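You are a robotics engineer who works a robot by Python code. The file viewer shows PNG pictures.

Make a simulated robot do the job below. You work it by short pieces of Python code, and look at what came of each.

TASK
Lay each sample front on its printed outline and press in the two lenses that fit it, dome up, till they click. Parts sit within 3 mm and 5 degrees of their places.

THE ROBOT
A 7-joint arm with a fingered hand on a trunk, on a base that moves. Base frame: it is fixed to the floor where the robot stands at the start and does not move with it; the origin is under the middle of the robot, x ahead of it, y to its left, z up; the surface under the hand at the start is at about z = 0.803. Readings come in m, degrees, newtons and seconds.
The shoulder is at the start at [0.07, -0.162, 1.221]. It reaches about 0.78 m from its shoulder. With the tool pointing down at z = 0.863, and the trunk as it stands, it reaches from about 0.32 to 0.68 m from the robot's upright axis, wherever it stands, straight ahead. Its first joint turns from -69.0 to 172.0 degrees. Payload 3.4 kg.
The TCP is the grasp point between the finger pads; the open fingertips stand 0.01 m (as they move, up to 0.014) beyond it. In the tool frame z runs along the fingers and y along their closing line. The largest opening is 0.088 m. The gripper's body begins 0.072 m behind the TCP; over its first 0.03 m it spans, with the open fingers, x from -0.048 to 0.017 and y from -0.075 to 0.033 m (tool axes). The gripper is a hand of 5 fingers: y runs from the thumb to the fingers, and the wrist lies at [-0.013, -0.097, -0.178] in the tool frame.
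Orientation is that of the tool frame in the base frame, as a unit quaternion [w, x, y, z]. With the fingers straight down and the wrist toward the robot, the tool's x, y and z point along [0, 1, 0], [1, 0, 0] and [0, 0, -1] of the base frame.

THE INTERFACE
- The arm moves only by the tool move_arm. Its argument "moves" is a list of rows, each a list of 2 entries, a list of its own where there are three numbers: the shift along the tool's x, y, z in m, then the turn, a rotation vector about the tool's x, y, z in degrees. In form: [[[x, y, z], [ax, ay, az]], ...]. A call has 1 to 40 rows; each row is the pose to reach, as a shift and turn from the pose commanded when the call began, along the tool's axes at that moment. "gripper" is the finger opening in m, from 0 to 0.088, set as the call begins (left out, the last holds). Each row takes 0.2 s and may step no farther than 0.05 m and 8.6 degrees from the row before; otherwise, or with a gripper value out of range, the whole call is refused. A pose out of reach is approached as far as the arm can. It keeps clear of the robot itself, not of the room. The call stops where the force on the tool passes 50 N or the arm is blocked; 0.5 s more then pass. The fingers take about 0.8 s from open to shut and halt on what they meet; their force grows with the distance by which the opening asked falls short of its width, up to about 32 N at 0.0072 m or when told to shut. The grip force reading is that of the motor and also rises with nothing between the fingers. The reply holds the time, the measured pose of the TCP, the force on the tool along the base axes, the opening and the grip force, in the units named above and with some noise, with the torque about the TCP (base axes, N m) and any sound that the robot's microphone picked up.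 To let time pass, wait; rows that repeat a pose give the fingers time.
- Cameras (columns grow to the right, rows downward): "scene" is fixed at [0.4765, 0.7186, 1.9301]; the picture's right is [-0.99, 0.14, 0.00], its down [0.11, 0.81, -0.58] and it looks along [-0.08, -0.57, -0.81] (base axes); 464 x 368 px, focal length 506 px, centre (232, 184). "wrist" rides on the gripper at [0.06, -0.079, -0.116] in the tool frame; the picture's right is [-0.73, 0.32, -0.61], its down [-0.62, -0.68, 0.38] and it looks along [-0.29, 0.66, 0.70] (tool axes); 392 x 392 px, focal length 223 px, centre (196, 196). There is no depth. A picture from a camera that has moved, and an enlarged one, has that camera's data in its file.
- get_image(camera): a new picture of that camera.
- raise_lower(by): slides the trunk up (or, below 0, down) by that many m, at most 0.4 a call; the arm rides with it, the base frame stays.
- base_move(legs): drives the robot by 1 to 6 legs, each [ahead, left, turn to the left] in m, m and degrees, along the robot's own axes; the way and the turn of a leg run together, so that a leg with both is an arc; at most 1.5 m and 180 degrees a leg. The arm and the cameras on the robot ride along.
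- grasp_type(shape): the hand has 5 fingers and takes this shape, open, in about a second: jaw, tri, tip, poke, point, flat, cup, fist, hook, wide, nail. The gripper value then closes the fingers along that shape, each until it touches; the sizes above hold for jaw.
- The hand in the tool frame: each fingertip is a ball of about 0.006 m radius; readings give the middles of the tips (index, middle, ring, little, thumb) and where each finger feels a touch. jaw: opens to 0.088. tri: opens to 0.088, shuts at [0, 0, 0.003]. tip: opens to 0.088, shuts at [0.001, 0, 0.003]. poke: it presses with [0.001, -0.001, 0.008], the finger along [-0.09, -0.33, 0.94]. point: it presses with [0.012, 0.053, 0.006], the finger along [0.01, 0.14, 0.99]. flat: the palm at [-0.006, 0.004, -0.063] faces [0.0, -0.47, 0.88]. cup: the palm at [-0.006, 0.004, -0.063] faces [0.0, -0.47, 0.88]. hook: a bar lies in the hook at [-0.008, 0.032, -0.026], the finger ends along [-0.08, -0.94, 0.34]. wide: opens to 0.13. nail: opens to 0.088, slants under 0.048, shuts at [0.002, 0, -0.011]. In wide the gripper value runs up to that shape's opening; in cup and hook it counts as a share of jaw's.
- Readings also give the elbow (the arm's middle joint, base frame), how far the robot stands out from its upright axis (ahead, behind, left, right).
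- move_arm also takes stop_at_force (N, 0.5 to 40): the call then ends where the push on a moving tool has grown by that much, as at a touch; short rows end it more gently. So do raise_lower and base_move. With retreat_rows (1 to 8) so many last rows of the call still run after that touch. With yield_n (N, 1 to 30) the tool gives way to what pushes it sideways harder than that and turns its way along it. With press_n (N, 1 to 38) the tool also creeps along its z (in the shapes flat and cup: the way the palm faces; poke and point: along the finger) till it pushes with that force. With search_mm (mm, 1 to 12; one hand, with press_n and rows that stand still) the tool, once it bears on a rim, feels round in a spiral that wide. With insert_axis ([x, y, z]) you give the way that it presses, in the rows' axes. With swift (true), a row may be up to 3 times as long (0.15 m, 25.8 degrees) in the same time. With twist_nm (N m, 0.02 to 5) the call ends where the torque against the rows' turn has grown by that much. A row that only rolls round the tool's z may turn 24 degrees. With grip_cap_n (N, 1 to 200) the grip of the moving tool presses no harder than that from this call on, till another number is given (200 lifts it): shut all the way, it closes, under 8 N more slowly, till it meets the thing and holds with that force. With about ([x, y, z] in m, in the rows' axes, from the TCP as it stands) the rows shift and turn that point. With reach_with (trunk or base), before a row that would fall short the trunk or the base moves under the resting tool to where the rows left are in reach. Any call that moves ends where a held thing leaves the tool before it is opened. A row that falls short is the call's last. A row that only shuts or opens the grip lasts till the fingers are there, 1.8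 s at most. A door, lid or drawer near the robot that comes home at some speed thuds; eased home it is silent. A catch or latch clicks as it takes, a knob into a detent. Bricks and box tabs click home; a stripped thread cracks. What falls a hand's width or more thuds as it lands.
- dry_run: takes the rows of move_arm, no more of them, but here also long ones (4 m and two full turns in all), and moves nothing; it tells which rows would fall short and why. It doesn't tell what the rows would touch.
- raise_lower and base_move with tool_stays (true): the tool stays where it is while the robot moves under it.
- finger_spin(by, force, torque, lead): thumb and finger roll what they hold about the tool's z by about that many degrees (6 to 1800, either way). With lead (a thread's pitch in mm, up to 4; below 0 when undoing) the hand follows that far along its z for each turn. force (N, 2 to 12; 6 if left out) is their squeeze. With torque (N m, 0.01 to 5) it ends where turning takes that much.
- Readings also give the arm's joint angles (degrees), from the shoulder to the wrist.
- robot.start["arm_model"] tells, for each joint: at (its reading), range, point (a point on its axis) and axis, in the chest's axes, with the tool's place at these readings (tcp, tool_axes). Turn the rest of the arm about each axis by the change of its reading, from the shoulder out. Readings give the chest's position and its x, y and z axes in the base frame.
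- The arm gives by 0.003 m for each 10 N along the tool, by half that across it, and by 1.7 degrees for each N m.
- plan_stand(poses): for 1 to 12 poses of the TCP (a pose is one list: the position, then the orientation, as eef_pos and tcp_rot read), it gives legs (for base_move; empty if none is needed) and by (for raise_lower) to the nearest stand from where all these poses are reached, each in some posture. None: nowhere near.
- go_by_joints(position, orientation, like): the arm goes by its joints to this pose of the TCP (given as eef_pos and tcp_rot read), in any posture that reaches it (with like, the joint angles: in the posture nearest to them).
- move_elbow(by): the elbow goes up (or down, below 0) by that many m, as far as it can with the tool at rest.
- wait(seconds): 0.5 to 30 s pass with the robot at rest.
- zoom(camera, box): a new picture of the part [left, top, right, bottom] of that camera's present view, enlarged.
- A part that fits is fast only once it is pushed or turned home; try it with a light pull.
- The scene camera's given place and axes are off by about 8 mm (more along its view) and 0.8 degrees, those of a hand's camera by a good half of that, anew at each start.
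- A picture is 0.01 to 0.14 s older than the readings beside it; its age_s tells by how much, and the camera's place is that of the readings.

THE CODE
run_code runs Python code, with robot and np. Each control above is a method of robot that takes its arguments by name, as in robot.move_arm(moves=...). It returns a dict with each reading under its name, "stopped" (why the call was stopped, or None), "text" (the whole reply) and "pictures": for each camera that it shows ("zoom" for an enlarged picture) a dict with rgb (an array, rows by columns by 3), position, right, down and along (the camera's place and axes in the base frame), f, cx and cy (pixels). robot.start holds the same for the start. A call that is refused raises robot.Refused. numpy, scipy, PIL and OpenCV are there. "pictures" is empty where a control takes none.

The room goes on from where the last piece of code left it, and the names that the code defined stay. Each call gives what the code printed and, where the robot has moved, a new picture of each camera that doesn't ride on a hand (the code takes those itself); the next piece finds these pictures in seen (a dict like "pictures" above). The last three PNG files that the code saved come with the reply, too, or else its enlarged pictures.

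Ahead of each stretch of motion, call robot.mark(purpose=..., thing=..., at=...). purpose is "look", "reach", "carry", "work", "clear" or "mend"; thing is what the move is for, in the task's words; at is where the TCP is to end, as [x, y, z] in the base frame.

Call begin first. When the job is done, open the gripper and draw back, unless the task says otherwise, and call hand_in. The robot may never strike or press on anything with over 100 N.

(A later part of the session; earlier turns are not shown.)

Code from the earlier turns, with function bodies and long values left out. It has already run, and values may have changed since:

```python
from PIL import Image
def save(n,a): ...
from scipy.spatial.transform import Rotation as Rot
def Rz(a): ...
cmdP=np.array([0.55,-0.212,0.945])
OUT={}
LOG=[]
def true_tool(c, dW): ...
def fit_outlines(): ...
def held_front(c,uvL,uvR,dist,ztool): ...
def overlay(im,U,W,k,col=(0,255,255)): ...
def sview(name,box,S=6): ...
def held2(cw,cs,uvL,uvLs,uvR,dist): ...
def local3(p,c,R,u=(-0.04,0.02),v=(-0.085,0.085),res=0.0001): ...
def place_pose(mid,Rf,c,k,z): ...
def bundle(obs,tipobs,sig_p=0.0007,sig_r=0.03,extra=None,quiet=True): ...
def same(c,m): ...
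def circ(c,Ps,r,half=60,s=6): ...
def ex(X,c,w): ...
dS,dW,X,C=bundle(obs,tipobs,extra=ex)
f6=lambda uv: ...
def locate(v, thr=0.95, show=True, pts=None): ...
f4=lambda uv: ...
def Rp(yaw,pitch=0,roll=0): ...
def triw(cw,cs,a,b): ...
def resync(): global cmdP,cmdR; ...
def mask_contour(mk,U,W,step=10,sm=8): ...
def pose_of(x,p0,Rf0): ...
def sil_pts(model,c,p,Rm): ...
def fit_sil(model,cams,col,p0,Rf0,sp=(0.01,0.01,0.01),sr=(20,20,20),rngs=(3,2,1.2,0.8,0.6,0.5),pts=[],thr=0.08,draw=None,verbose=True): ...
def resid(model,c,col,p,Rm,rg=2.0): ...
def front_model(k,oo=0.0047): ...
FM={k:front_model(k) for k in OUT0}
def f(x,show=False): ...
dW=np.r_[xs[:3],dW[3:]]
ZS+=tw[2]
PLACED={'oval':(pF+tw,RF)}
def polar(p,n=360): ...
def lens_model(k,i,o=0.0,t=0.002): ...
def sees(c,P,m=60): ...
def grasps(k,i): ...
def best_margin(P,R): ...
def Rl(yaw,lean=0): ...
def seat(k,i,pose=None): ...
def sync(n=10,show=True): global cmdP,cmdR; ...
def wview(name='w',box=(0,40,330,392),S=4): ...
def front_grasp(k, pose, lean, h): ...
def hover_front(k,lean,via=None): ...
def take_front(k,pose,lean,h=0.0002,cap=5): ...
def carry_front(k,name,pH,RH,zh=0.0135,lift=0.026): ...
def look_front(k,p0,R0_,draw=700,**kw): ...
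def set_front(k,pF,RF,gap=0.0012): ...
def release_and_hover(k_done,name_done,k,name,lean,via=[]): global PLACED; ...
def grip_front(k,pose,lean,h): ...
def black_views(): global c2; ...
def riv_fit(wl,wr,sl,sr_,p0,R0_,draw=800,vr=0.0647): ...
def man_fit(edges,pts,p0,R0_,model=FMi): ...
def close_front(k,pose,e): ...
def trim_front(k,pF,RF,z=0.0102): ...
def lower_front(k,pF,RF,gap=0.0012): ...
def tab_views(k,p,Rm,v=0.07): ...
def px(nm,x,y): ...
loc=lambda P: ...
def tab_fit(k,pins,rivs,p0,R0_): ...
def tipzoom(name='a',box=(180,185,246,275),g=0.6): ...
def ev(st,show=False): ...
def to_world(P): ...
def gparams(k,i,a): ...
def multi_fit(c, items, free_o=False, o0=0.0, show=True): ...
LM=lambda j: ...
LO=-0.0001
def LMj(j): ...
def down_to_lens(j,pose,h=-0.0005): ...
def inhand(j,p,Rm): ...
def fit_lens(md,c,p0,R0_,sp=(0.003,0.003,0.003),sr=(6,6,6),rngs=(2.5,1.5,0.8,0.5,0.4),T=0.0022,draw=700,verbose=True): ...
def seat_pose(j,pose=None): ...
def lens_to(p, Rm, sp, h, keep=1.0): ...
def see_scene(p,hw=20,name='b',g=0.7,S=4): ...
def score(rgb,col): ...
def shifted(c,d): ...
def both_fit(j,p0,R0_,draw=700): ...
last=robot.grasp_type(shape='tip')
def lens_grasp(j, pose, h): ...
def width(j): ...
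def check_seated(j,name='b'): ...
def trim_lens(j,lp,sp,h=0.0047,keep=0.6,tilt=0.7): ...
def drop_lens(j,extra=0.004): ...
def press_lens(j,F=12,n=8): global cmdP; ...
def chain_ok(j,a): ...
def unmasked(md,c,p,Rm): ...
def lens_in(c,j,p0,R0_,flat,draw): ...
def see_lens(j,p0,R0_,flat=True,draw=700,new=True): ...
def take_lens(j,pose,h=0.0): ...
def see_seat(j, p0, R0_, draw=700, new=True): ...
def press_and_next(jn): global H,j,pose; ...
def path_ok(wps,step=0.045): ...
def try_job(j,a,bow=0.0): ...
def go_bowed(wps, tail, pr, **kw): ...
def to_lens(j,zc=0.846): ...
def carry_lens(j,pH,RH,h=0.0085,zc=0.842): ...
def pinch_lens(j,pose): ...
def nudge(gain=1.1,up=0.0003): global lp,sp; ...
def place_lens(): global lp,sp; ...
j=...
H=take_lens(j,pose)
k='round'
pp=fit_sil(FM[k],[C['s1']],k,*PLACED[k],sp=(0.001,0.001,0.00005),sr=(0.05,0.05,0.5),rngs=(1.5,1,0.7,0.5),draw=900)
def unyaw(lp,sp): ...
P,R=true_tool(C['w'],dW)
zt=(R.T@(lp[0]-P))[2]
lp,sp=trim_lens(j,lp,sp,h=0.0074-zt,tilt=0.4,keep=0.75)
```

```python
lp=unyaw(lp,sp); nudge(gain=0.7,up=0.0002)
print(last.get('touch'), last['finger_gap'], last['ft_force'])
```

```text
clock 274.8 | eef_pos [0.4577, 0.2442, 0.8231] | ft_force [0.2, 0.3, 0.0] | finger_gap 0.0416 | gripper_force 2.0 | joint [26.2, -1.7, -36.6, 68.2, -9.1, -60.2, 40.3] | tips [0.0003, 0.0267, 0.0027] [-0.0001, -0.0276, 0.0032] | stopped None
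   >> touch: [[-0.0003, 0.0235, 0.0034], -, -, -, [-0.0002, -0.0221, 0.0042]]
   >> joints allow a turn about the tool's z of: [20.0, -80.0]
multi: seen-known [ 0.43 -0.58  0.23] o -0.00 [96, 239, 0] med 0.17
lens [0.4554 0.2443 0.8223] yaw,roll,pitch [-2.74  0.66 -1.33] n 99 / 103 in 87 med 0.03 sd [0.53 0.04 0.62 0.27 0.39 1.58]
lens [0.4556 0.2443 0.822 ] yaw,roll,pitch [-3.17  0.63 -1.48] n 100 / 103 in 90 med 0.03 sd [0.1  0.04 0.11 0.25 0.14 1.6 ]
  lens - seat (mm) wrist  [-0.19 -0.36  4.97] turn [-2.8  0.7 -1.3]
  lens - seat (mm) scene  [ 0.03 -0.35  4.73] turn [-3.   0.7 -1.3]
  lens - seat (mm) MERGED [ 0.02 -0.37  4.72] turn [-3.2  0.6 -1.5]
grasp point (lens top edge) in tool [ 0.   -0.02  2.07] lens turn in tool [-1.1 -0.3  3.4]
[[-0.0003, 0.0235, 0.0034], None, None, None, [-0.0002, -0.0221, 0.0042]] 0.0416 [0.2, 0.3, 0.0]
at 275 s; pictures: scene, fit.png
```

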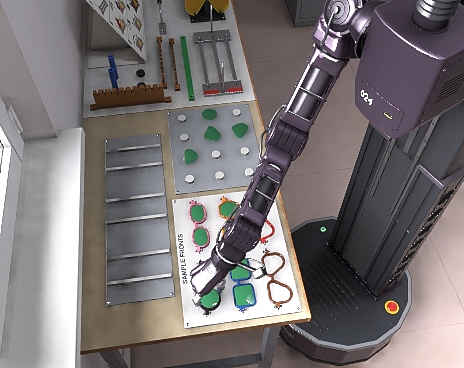

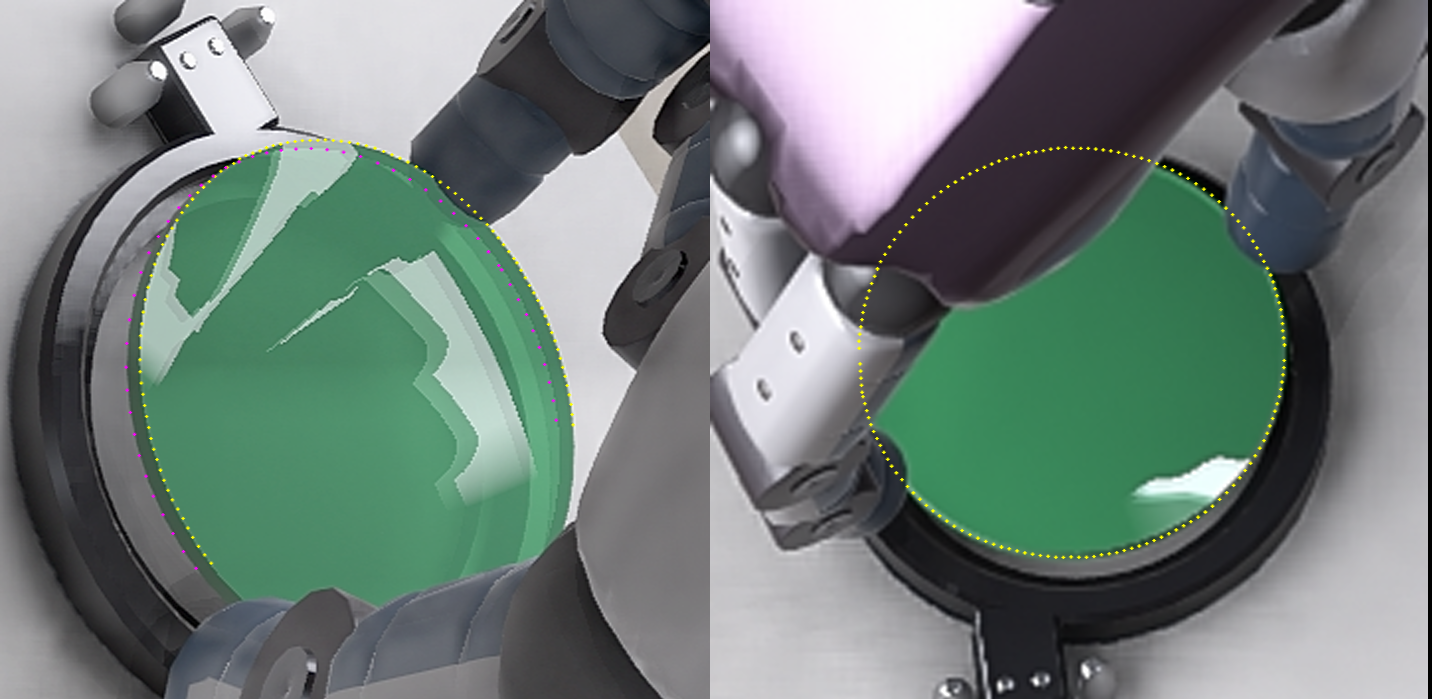

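```python
lp,sp=drop_lens(j)
print(last.get('touch'), last['finger_gap'], last['ft_force'])
```

```text
clock 275.6 | eef_pos [0.4577, 0.2444, 0.8232] | ft_force [-0.4, 0.5, 0.2] | finger_gap 0.0473 | gripper_force 0.1 | joint [26.2, -1.7, -36.6, 68.2, -9.1, -60.2, 40.3] | tips [0.0, 0.03, 0.0035] [0.0006, -0.03, 0.003] | stopped None
   >> mean force: [-0.01, 0.11, 0.21]
   >> joints allow a turn about the tool's z of: [20.0, -80.0]
multi: seen-known [ 0.48 -0.51  0.23] o -0.00 [97, 238, 0] med 0.15
lens [0.4554 0.2451 0.816 ] yaw,roll,pitch [-3.92  0.15  0.24] n 117 / 119 in 102 med 0.04 sd [0.32 0.04 0.39 0.27 0.25 1.54]
lens [0.4559 0.245  0.8153] yaw,roll,pitch [-4.95 -0.23 -0.18] n 118 / 120 in 102 med 0.04 sd [0.09 0.04 0.11 0.2  0.13 1.59]
  lens - seat (mm) wrist  [-0.24  0.37 -1.32] turn [-4.   0.1  0.2]
  lens - seat (mm) scene  [ 0.4   0.23 -2.04] turn [-4.6  0.2 -0.1]
  lens - seat (mm) MERGED [ 0.38  0.25 -2.02] turn [-5.  -0.2 -0.2]
grasp point (lens top edge) in tool [0.22 0.44 8.91] lens turn in tool [ 0.5 -0.5  5.2]
None 0.0473 [-0.4, 0.5, 0.2]
at 276 s; pictures: scene, fit.png
```

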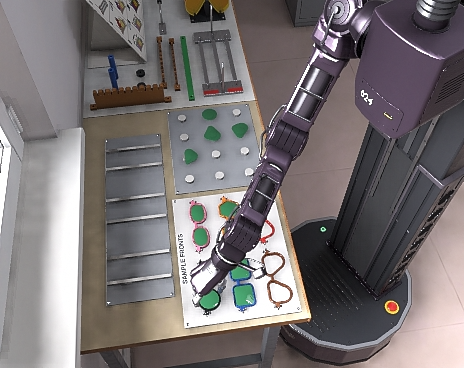

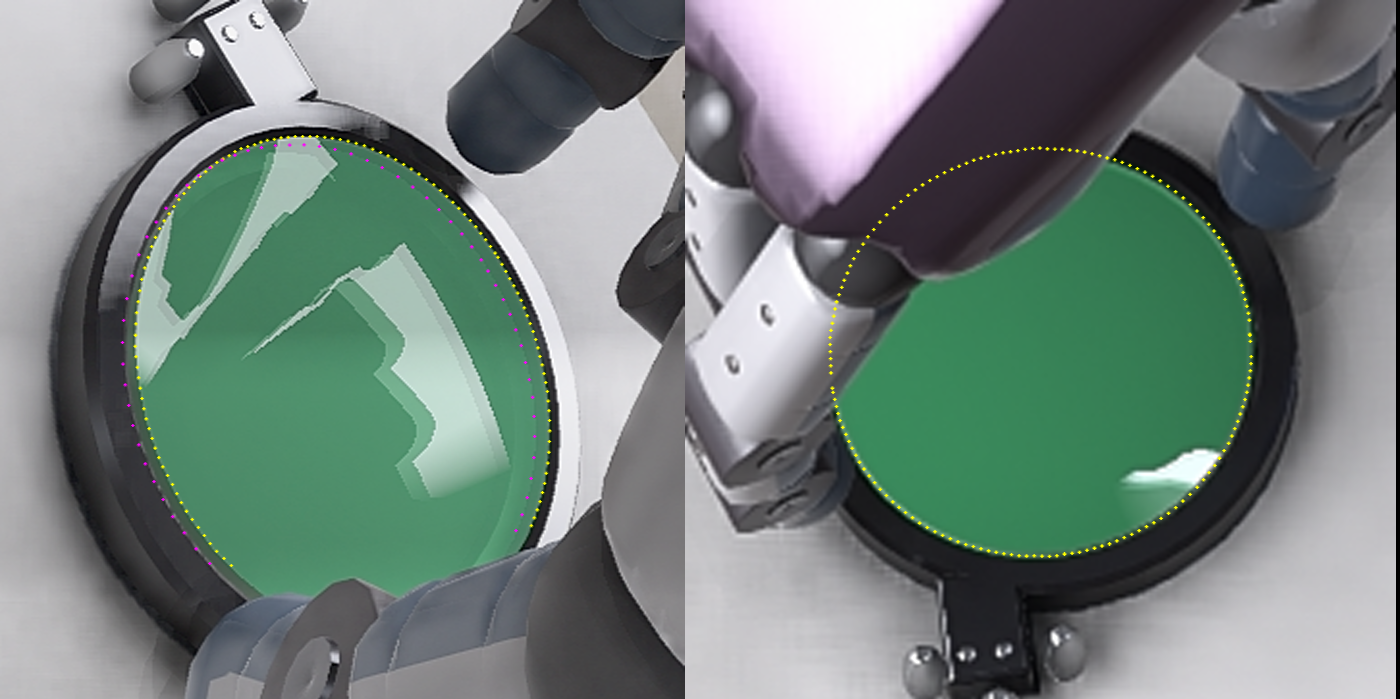

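```python
press_and_next(6)
print(H is not None, last.get('touch'), last['finger_gap'])
```

```text
clock 276.2 | eef_pos [0.4577, 0.2455, 0.8303] | ft_force [0.7, 0.5, -0.1] | finger_gap 0.0477 | gripper_force 0.0 | joint [26.4, -1.7, -36.5, 69.1, -8.8, -61.2, 39.9] | tips [0.0, 0.03, 0.0035] [-0.0007, -0.0304, 0.0024] | stopped None
   >> joints allow a turn about the tool's z of: [20.0, -90.0]
clock 279.6 | eef_pos [0.4579, 0.247, 0.8234] | ft_force [-1.3, 0.4, 11.0] | finger_gap 0.0052 | gripper_force 8.9 | joint [26.6, -2.1, -36.4, 66.6, -9.0, -58.7, 40.2] | tips [0.002, 0.0004, 0.0006] [-0.0013, -0.0016, -0.0004] | stopped None
   >> mean force: [-1.05, 0.28, 12.8]
   >> touch: [-, -, -, -, [0.0013, -0.0028, 0.0054]]
   >> joints allow a turn about the tool's z of: [20.0, -80.0]
   >> heard: snap
SNAPPED
clock 280.5 | eef_pos [0.4564, 0.2445, 0.8315] | ft_force [0.0, 0.1, -0.5] | finger_gap 0.0112 | gripper_force 0.0 | joint [27.5, 0.3, -39.9, 70.0, -6.5, -62.1, 42.4] | tips [0.0003, 0.0112, 0.0028] [-0.0003, -0.0121, 0.0022] | stopped None
   >> joints allow a turn about the tool's z of: [30.0, -90.0]
sync: change [ 0.882  -0.0732 -4.863 ] [ 0.0442  0.2299 -0.0898] reading-cmd [-1.4442 -0.8513 -0.037 ] rms 0.71
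bow 0 17 rows
clock 284.9 | eef_pos [0.3845, -0.3302, 0.8275] | ft_force [-0.7, 0.1, 0.5] | finger_gap 0.0523 | gripper_force 0.1 | joint [-61.2, 62.4, 13.5, 96.9, 18.4, -8.5, 52.6] | tips [0.0006, 0.0329, 0.0026] [0.0006, -0.0336, 0.0025] | stopped None
   >> joints allow a turn about the tool's z of: [80.0, -280.0]
sync: change [-0.9125 -0.4263 -1.941 ] [-0.2225 -0.0936 -0.0326] reading-cmd [-0.6258  1.0838 -2.1752] rms 0.79
tool by camera - cmd (mm) [-0.6416  0.5146 -0.812 ] deg [ 0.6475  0.1204 -0.0057] | reading-cmd [-0.6258  1.0838 -2.1752] [ 0.5637  0.0307 -0.0101]
lens [ 0.3851 -0.3305  0.8167] yaw,roll,pitch [-0.12  0.12 -0.06] n 127 / 127 in 123 med 0.03 sd [0.16 0.05 0.2  0.14 0.13 1.51]
seen-known [-0.1722  0.4321 -0.1364] elbow [0.121, -0.418, 1.2025]
scene: front off [ 0.35 -0.11] lens off seat (as if level with the rim top) [-0.23 -0.19] yaw 0.3
clock 286.0 | eef_pos [0.3848, -0.3283, 0.8194] | ft_force [0.3, 0.0, -0.4] | finger_gap 0.0523 | gripper_force 0.0 | joint [-57.4, 61.8, 10.1, 95.3, 17.8, -8.9, 51.9] | tips [0.0006, 0.0329, 0.0026] [0.0006, -0.0336, 0.0025] | stopped None
   >> joints allow a turn about the tool's z of: [80.0, -280.0]
lens [ 0.3852 -0.3319  0.8177] yaw,roll,pitch [-0.12  0.21 -0.06] n 103 / 103 in 100 med 0.03 sd [0.28 0.06 0.33 0.15 0.18 1.7 ]
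tool - wanted (tool axes, mm) [ 1.42  0.34 -0.87]
clock 287.2 | eef_pos [0.385, -0.3288, 0.8194] | ft_force [-0.9, -0.3, 0.6] | finger_gap 0.0415 | gripper_force 2.1 | joint [-57.4, 61.9, 10.1, 95.1, 17.9, -8.7, 52.0] | tips [0.0, 0.0258, 0.0037] [0.0, -0.0286, 0.0029] | stopped None
   >> mean force: [-0.04, 0.18, -0.07]
   >> touch: [[-0.0002, 0.0223, 0.0044], -, -, -, [0.0005, -0.0233, 0.0024]]
   >> joints allow a turn about the tool's z of: [80.0, -280.0]
lens [ 0.3854 -0.3317  0.8182] yaw,roll,pitch [-0.17  0.3   0.24] n 94 / 98 in 90 med 0.03 sd [0.63 0.12 0.74 0.27 0.41 1.87]
grasp point (lens top edge) in tool [-0.91 -0.57  2.18] lens turn in tool [ 1.1 -0.1  0. ]
True [[-0.0002, 0.0223, 0.0044], None, None, None, [0.0005, -0.0233, 0.0024]] 0.0415
at 287 s; pictures: scene, b.png, fit.png
```

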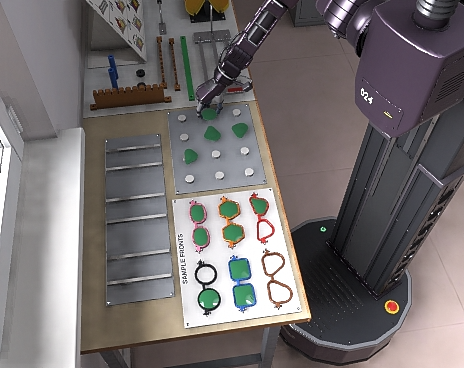

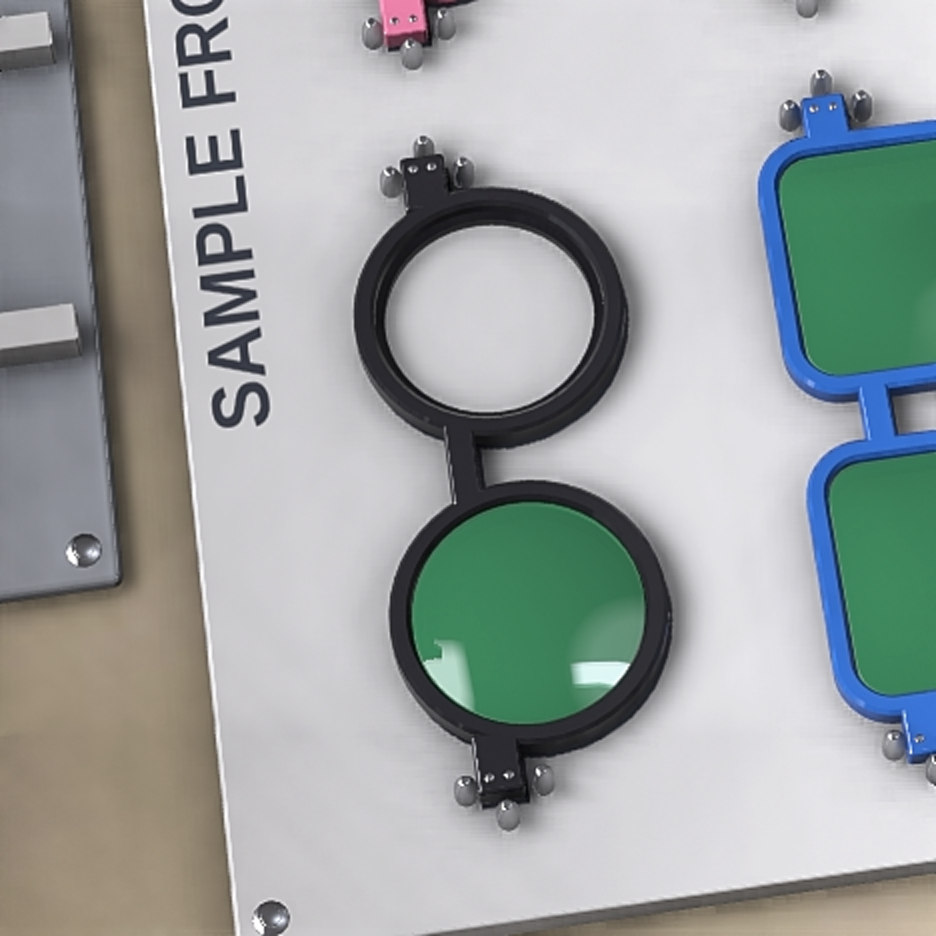

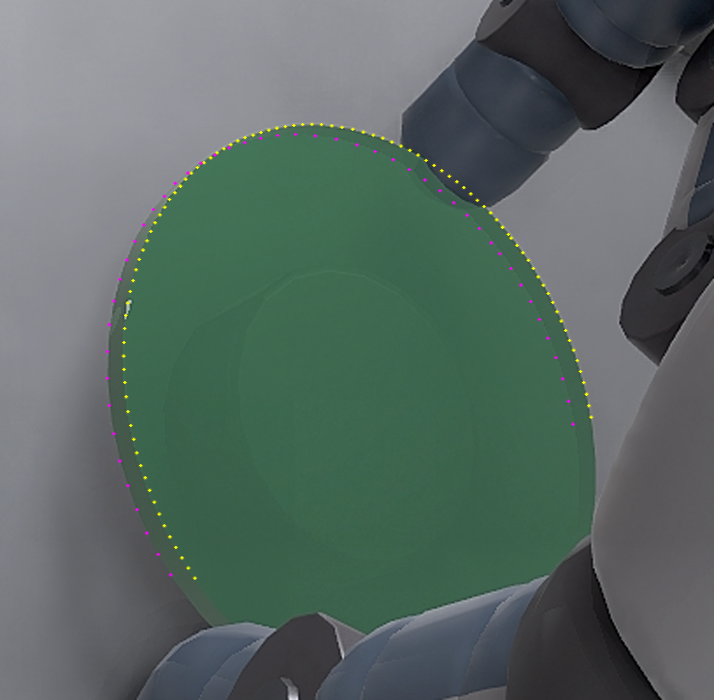

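```python
k='round'
pp=fit_sil(FM[k],[C['s1']],k,*PLACED[k],sp=(0.001,0.001,0.00005),sr=(0.05,0.05,0.5),rngs=(1.5,1,0.7,0.5),draw=1100)
print(pp[0], PLACED[k][0])
```

```text
fit [0.465  0.2128 0.8156] yaw,roll,pitch [ 0.19 -0.09 -0.04] n [389] in 139 med 0.39 sd [0.05 0.05 0.05 0.05 0.05 0.08]
[0.465  0.2128 0.8156] [0.465  0.2128 0.8156]
at 287 s; pictures: fit.png
```

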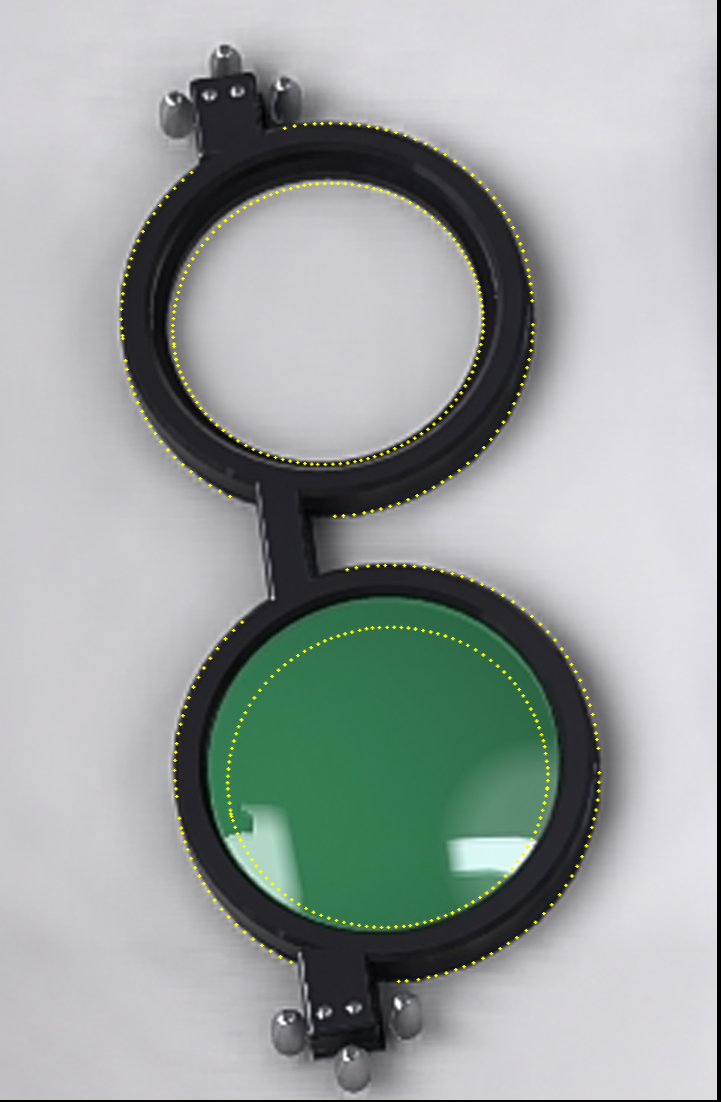

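```python
sp_=seat_pose(10)
for col in ('hue','lens'):
    p,Rm=fit_sil(lens_model('round',0,LO,0.0),[C['s1']],col,sp_[0],sp_[1],sp=(0.002,0.002,0.00001),sr=(0.05,0.05,3),rngs=(2,1.2,0.8,0.6),draw=700)
    print(col,(p-sp_[0])*1e3)
    im=np.array(Image.open('fit.png')); save('f_'+col,im)
# rivets
c=C['s1']; g=c['rgb'].astype(float).mean(2)
def blob(u,v,r=3.5):
    for it in range(4):
        yy,xx=np.mgrid[:g.shape[0],:g.shape[1]]; m=((xx+0.5-u)**2+(yy+0.5-v)**2<r*r); w=np.clip(g-np.median(g[m])*0.6-25,0,None)*m
        u,v=((xx+0.5)*w).sum()/w.sum(),((yy+0.5)*w).sum()/w.sum()
    return u,v
def onz(c,u,v,z):
    d=c['along']+c['right']*(u-c['cx'])/c['f']+c['down']*(v-c['cy'])/c['f']; return c['position']+d*(z-c['position'][2])/d[2]
print(g.shape)
riv=[onz(c,*blob(u/2,v/2),0.8156) for u,v in ((414,169),(432,166),(490,778),(509,776))]
print(np.round(np.array(riv)*1e3,2))
```

```text
fit [0.4557 0.2446 0.8151] yaw,roll,pitch [ 0.5  -0.01 -0.  ] n [156] in 49 med 0.64 sd [0.06 0.11 0.01 0.05 0.05 2.42]
hue [-0.2316 -0.192   0.    ]
fit [0.4562 0.2447 0.8151] yaw,roll,pitch [ 0.44 -0.01 -0.  ] n [158] in 82 med 0.20 sd [0.06 0.06 0.01 0.05 0.05 2.27]
lens [ 0.2541 -0.1226  0.0001]
(468, 468)
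[[468.18 148.23 815.6 ]
 [464.48 148.22 815.6 ]
 [467.83 277.25 815.6 ]
 [464.08 277.18 815.6 ]]
at 287 s; pictures: f_hue.png, fit.png, f_lens.png
```

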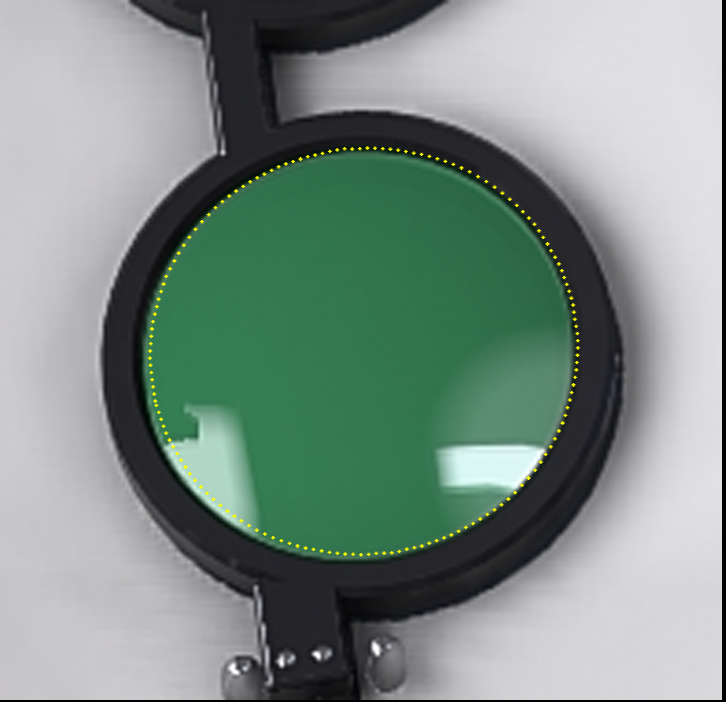

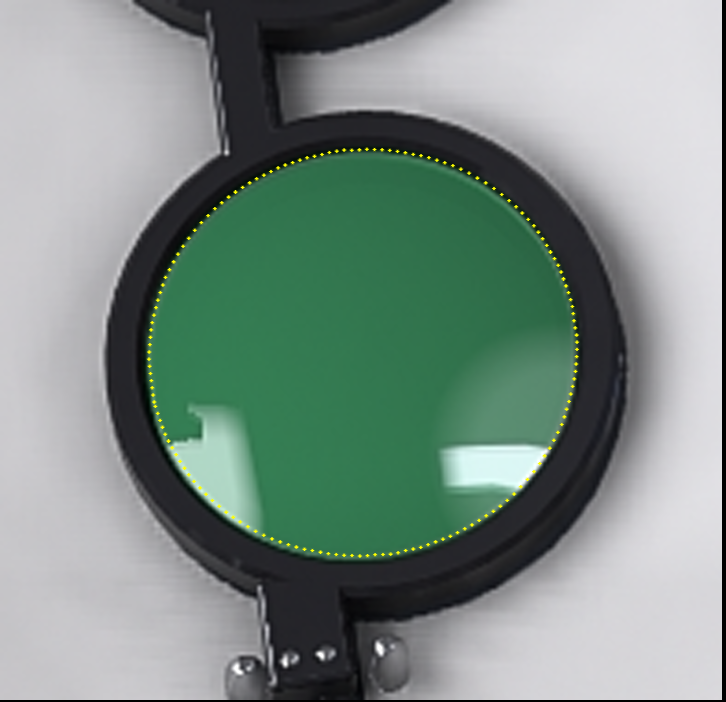

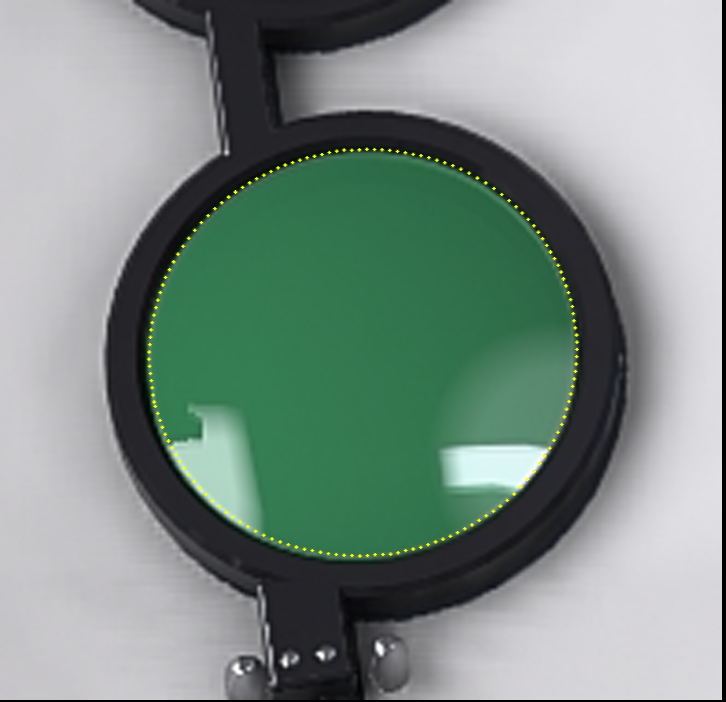

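```python
PLACED['round']=(np.array([0.4654,0.2124,0.8156]),Rz(0.12))
lp,sp=carry_lens(j,*H)
print(last.get('touch'), last['finger_gap'], last['ft_force'])
```

```text
bow 0 18 rows
clock 291.8 | eef_pos [0.4575, 0.1793, 0.8323] | ft_force [-0.1, 0.1, 0.3] | finger_gap 0.0402 | gripper_force 2.3 | joint [20.0, 6.2, -36.5, 83.0, -11.2, -69.1, 49.3] | tips [0.0003, 0.0252, 0.0039] [-0.0008, -0.0273, 0.0031] | stopped None
   >> touch: [[-0.0007, 0.0217, 0.0054], -, -, -, [-0.0002, -0.0229, 0.0044]]
   >> joints allow a turn about the tool's z of: [30.0, -120.0]
tool by camera - cmd (mm) [ 0.0818 -1.4187  5.4162] deg [ 0.4139 -0.0395 -0.3221] | reading-cmd [ 0.6937 -2.0792  4.3098] [ 0.2461  0.0217 -0.3654]
multi: seen-known [ 0.66 -0.39 -0.96] o 0.00 [133, 195, 0] med 0.22
lens [0.4563 0.1788 0.8304] yaw,roll,pitch [0.07 0.12 0.39] n 98 / 98 in 84 med 0.03 sd [0.63 0.12 0.74 0.29 0.39 1.88]
lens [0.4565 0.1787 0.8302] yaw,roll,pitch [0.23 0.05 0.28] n 98 / 98 in 85 med 0.03 sd [0.1  0.04 0.11 0.23 0.16 1.87]
  lens - seat (mm) wrist  [-0.23 -1.59 13.13] turn [-0.1  0.1  0.4]
  lens - seat (mm) scene  [-0.01 -1.74 12.93] turn [0.3 0.1 0.4]
  lens - seat (mm) MERGED [-0.02 -1.71 12.93] turn [0.1 0.  0.3]
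grasp point (lens top edge) in tool [-1.75 -0.25  4.12] lens turn in tool [ 1.6 -0.4 -0.4]
[[-0.0007, 0.0217, 0.0054], None, None, None, [-0.0002, -0.0229, 0.0044]] 0.0402 [-0.1, 0.1, 0.3]
at 292 s; pictures: scene, fit.png
```

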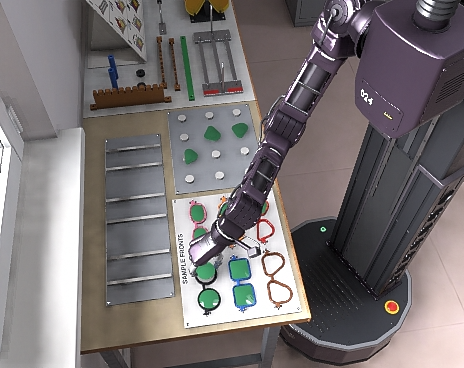

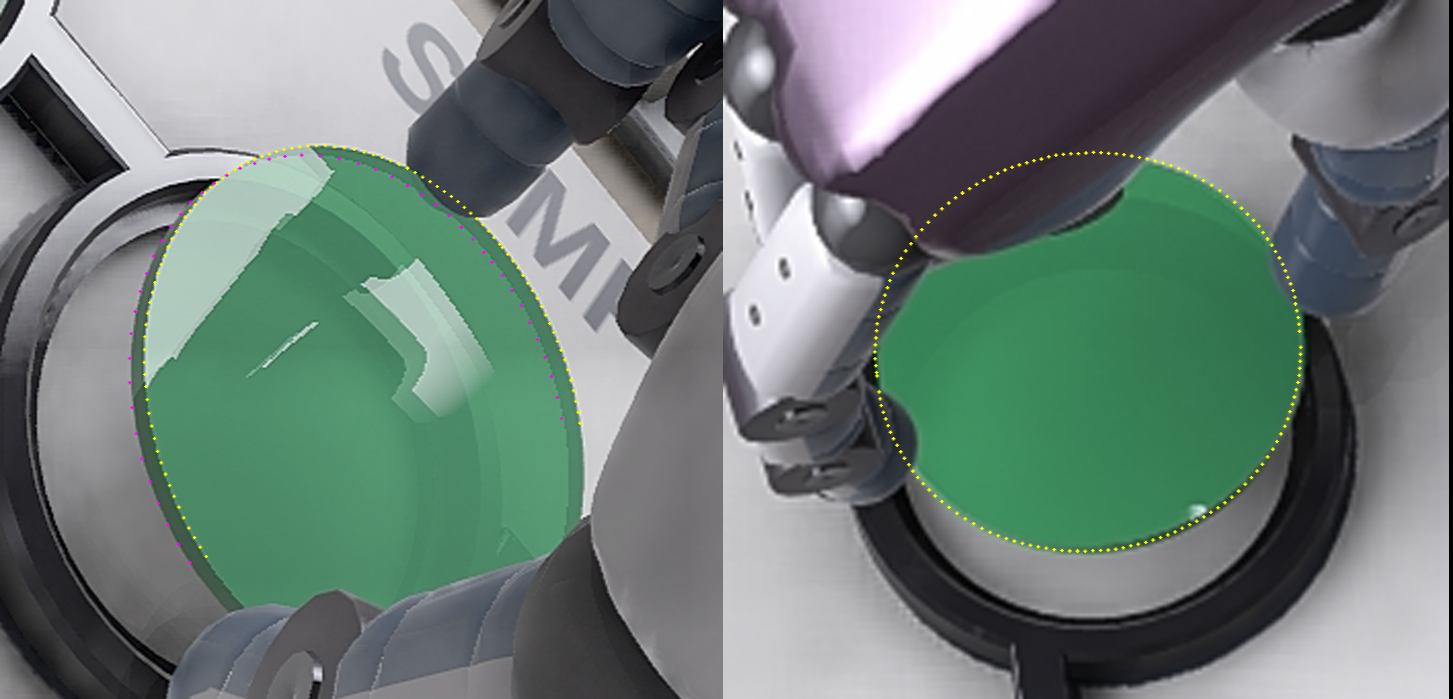

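```python
sync(n=20)
print([ (l[0]['clock'],l[0].get('trunk travel left (down, up)'),l[0].get('chest position')) for l in LOG[-10:]])
```

```text
sync: change [0.5268 0.2568 3.6459] [ 0.3815 -0.2807 -0.1572] reading-cmd [ 0.1669 -2.3361  0.664 ] rms 0.87
[(274.2, [-0.779, 0.161], [-0.0274, -0.0042, 1.292]), (274.8, [-0.779, 0.161], [-0.0274, -0.0042, 1.292]), (275.6, [-0.779, 0.161], [-0.0274, -0.0042, 1.292]), (276.2, [-0.779, 0.161], [-0.0274, -0.0042, 1.292]), (279.6, [-0.779, 0.161], [-0.0292, -0.0047, 1.2933]), (280.5, [-0.779, 0.161], [-0.0273, -0.0046, 1.2927]), (284.9, [-0.779, 0.161], [-0.0281, -0.0072, 1.2929]), (286.0, [-0.779, 0.161], [-0.028, -0.0072, 1.2929]), (287.2, [-0.779, 0.161], [-0.0282, -0.0071, 1.2929]), (291.8, [-0.779, 0.161], [-0.0272, -0.0053, 1.2932])]
at 292 s; pictures: scene
```

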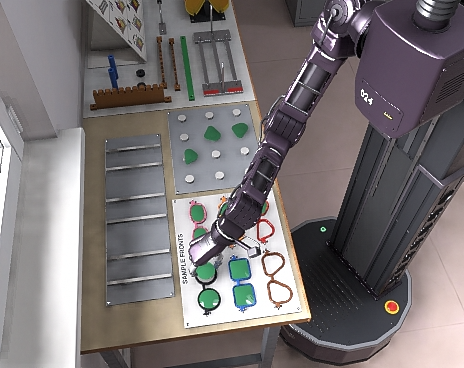

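```python
lp=unyaw(lp,sp)
lp,sp=trim_lens(j,lp,sp,h=0.0042,tilt=0.4,keep=0.85)
print(last.get('touch'), last['finger_gap'], last['ft_force'])
```

```text
clock 292.7 | eef_pos [0.4555, 0.1816, 0.8236] | ft_force [-0.2, 0.1, -0.6] | finger_gap 0.0405 | gripper_force 2.5 | joint [20.0, 5.6, -36.7, 80.7, -12.0, -67.2, 50.0] | tips [0.0003, 0.0252, 0.0039] [0.0006, -0.0282, 0.0019] | stopped None
   >> touch: [[0.0005, 0.0205, 0.0063], -, -, -, [-0.0002, -0.0232, 0.0027]]
   >> joints allow a turn about the tool's z of: [30.0, -120.0]
tool by camera - cmd (mm) [-0.3444 -0.9129  0.4976] deg [-0.1613  0.4304 -0.1588] | reading-cmd [-1.6839 -1.558   0.2819] [-0.1156  0.416  -0.2077]
multi: seen-known [ 1.3  -0.23 -0.9 ] o 0.00 [136, 151, 0] med 0.15
lens [0.4548 0.1814 0.822 ] yaw,roll,pitch [0.28 0.21 2.28] n 98 / 99 in 82 med 0.04 sd [0.64 0.12 0.75 0.31 0.38 1.89]
lens [0.4555 0.1812 0.8212] yaw,roll,pitch [-0.01 -0.03  1.86] n 99 / 99 in 82 med 0.04 sd [0.1  0.04 0.11 0.26 0.16 1.92]
  lens - seat (mm) wrist  [-1.76  1.    4.69] turn [0.2 0.2 2.3]
  lens - seat (mm) scene  [-0.98  0.55  3.93] turn [1.  0.3 1.5]
  lens - seat (mm) MERGED [-1.02  0.62  3.93] turn [-0.1 -0.   1.9]
grasp point (lens top edge) in tool [-1.45 -0.47  3.47] lens turn in tool [ 3.   0.2 -0.1]
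[[0.0005, 0.0205, 0.0063], None, None, None, [-0.0002, -0.0232, 0.0027]] 0.0405 [-0.2, 0.1, -0.6]
at 293 s; pictures: scene, fit.png
```

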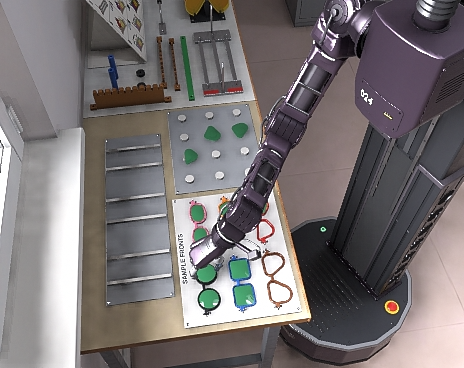

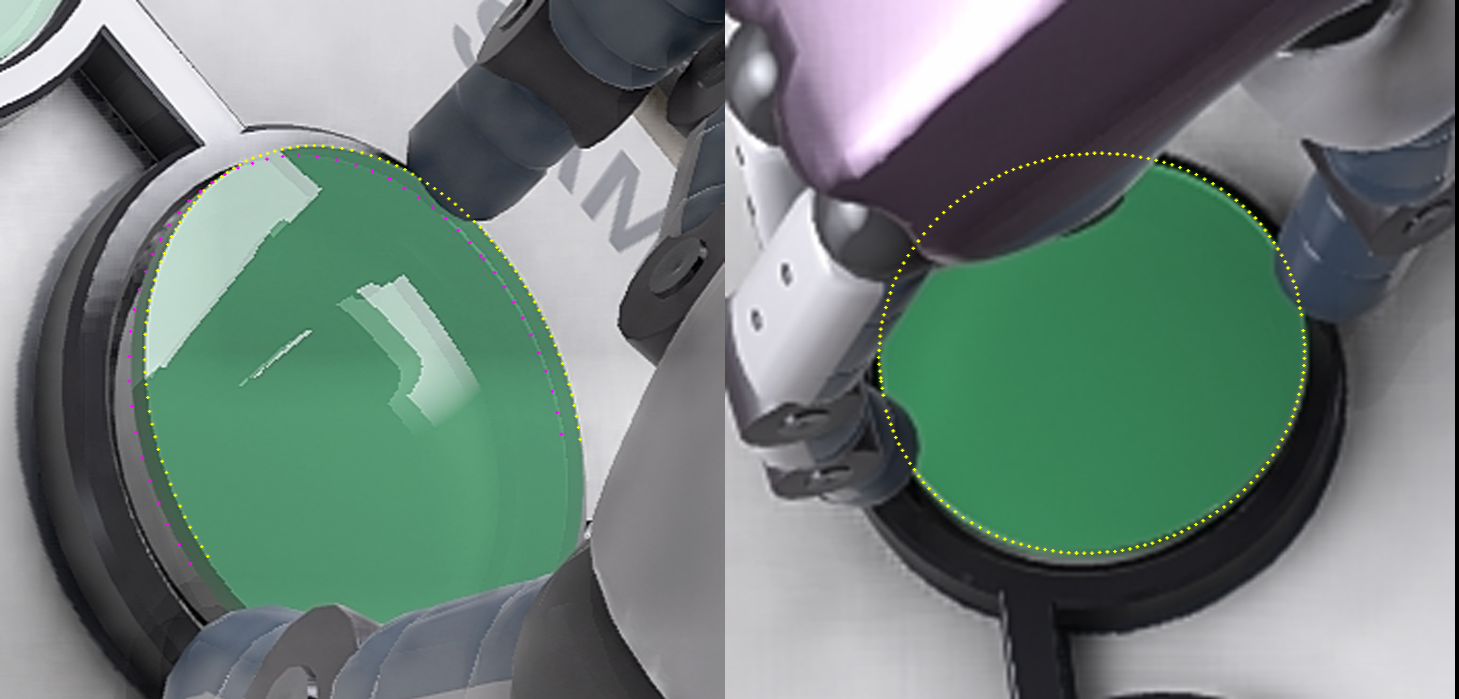

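```python
lp=unyaw(lp,sp); nudge(gain=0.75,up=0.0002)
print(last.get('touch'), last['finger_gap'], last['ft_force'])
```

```text
clock 293.2 | eef_pos [0.4576, 0.1826, 0.8231] | ft_force [-0.3, -0.1, -0.2] | finger_gap 0.0405 | gripper_force 2.4 | joint [20.0, 5.7, -36.6, 80.6, -11.9, -67.0, 50.0] | tips [0.0003, 0.0252, 0.0039] [0.0006, -0.0282, 0.0019] | stopped None
   >> touch: [[-0.0001, 0.0209, 0.0056], -, -, -, [0.0, -0.023, 0.0028]]
   >> joints allow a turn about the tool's z of: [30.0, -120.0]
multi: seen-known [ 1.17 -0.26 -0.66] o 0.00 [136, 154, 0] med 0.17
lens [0.4551 0.1811 0.8221] yaw,roll,pitch [-0.15  0.44  2.55] n 99 / 99 in 78 med 0.03 sd [0.62 0.12 0.72 0.32 0.36 1.95]
lens [0.4562 0.1808 0.8207] yaw,roll,pitch [-0.28  0.17  1.7 ] n 99 / 99 in 80 med 0.04 sd [0.1  0.04 0.11 0.25 0.17 1.99]
  lens - seat (mm) wrist  [-1.45  0.69  4.75] turn [-0.3  0.4  2.5]
  lens - seat (mm) scene  [-0.25  0.28  3.56] turn [0.5 0.5 1.4]
  lens - seat (mm) MERGED [-0.3   0.25  3.46] turn [-0.4  0.2  1.7]
grasp point (lens top edge) in tool [-1.47 -0.42  3.57] lens turn in tool [2.9 0.1 0.1]
[[-0.0001, 0.0209, 0.0056], None, None, None, [0.0, -0.023, 0.0028]] 0.0405 [-0.3, -0.1, -0.2]
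at 293 s; pictures: scene, fit.png
```

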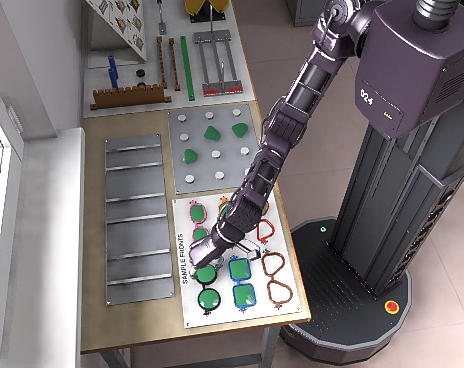

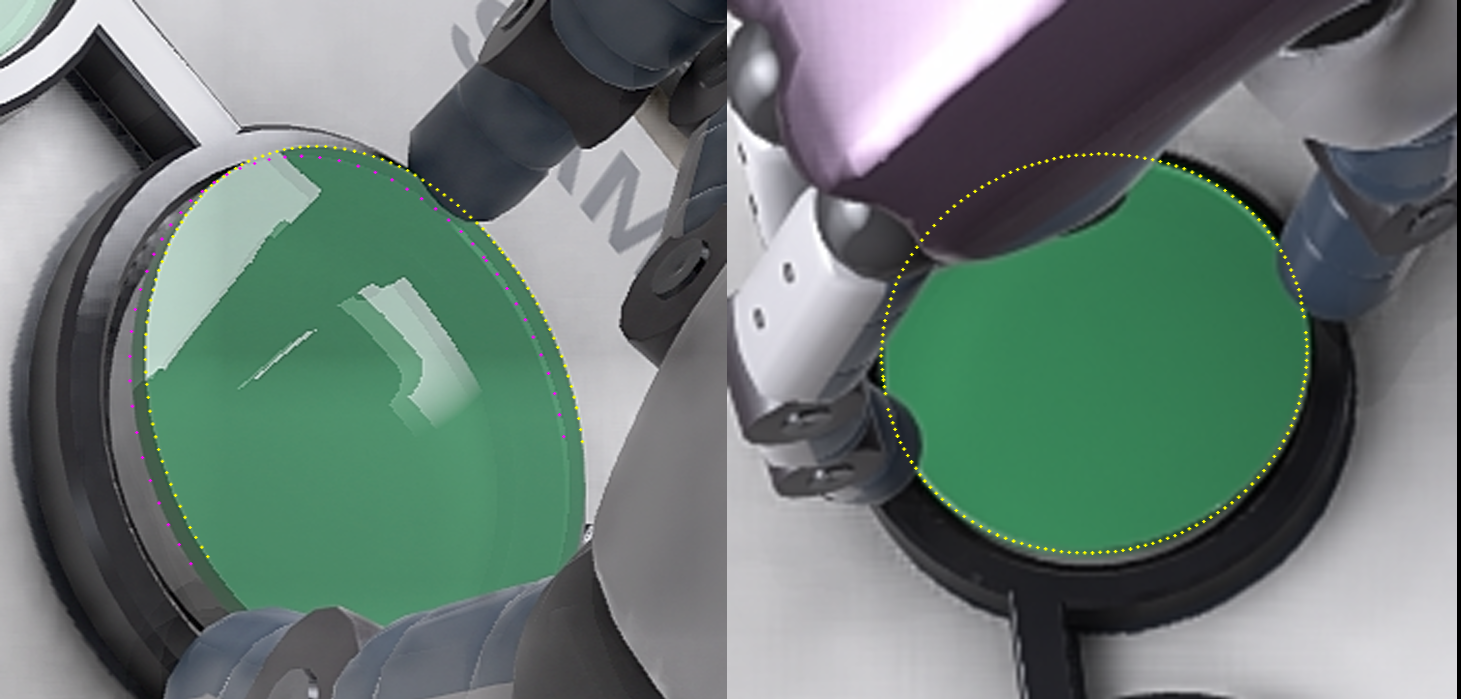

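```python
lp,sp=drop_lens(j)
print(last.get('touch'), last['finger_gap'], last['ft_force'])
```

```text
clock 294.4 | eef_pos [0.4577, 0.1825, 0.8231] | ft_force [-0.6, -0.2, -0.7] | finger_gap 0.0485 | gripper_force 0.1 | joint [20.0, 5.7, -36.6, 80.6, -11.9, -67.0, 50.0] | tips [-0.0004, 0.0304, 0.0037] [0.0004, -0.0313, 0.0016] | stopped None
   >> mean force: [0.17, -0.09, 0.2]
   >> joints allow a turn about the tool's z of: [30.0, -120.0]
multi: seen-known [ 1.99  0.46 -3.28] o -0.00 [113, 219, 0] med 0.22
lens [0.4552 0.1798 0.8189] yaw,roll,pitch [-0.34  0.29  0.01] n 110 / 111 in 105 med 0.03 sd [0.4  0.09 0.49 0.27 0.27 1.79]
lens [0.4568 0.1794 0.8168] yaw,roll,pitch [-0.94 -0.49 -1.02] n 112 / 112 in 93 med 0.04 sd [0.1  0.04 0.12 0.22 0.17 1.9 ]
  lens - seat (mm) wrist  [-1.38 -0.59  1.57] turn [-0.5  0.3  0. ]
  lens - seat (mm) scene  [ 0.17  0.14 -0.75] turn [-1.1  0.1 -1.2]
  lens - seat (mm) MERGED [ 0.18 -0.4  -0.83] turn [-1.1 -0.5 -1. ]
grasp point (lens top edge) in tool [-1.66  0.72 10.54] lens turn in tool [ 0.4 -1.2  0.8]
None 0.0485 [-0.6, -0.2, -0.7]
at 294 s; pictures: scene, fit.png
```

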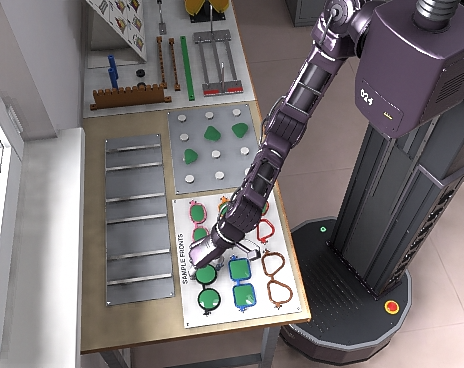

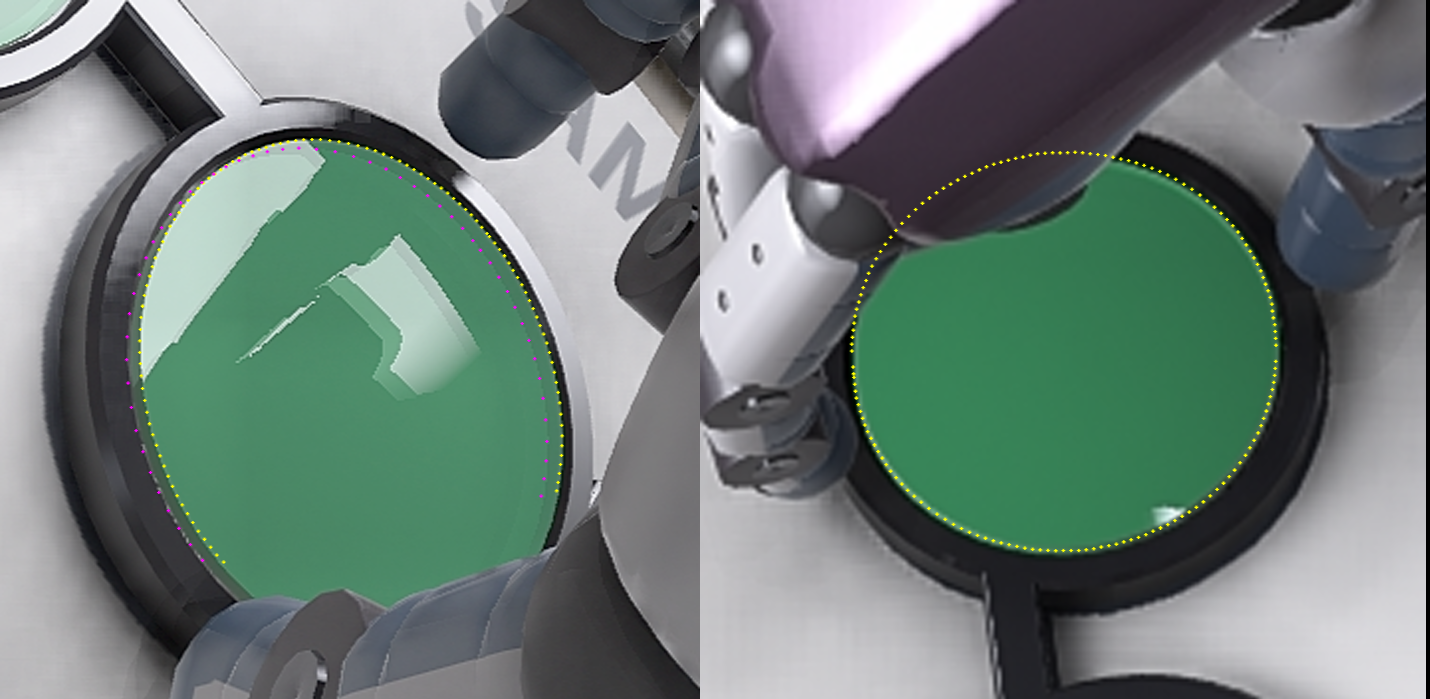

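```python
wview(box=(0,40,330,392),S=4); C['w']=shifted(C['w'],np.array([1.1e-3,-0.3e-3,-0.7e-3]))
lp,sp=see_seat(j,sp[0]+[0,0,0.0004],sp[1],new=False)
print(true_tool(C['w'],dW)[0],cmdP,last['eef_pos'])
for jj,a in ((4,58),(8,124),(8,50),(3,105)): print(jj,a,try_job(jj,a))
```

```text
lens [0.4561 0.1805 0.8162] yaw,roll,pitch [ 0.12  0.24 -0.  ] n 110 / 111 in 106 med 0.02 sd [0.39 0.09 0.47 0.27 0.26 1.78]
lens [0.4566 0.1804 0.8157] yaw,roll,pitch [-0.01 -0.02 -0.29] n 110 / 111 in 102 med 0.02 sd [0.1  0.04 0.11 0.18 0.14 1.78]
  lens - seat (mm) wrist  [-0.43  0.16 -1.07] turn [-0.   0.2 -0. ]
  lens - seat (mm) scene  [ 0.11 -0.2  -1.57] turn [-0.1  0.2  0. ]
  lens - seat (mm) MERGED [ 0.07 -0.13 -1.58] turn [-0.1 -0.  -0.3]
grasp point (lens top edge) in tool [-1.86 -0.33  8.68] lens turn in tool [ 1.  -0.5 -0.2]
[0.4563 0.182  0.8244] [0.458  0.1827 0.8235] [0.4577, 0.1825, 0.8231]
4 58 (26, 'every row is in reach')
8 124 (26, 'every row is in reach')
8 50 (26, 'every row is in reach')
3 105 (22, 'every row is in reach')
at 294 s; pictures: scene, fit.png
```

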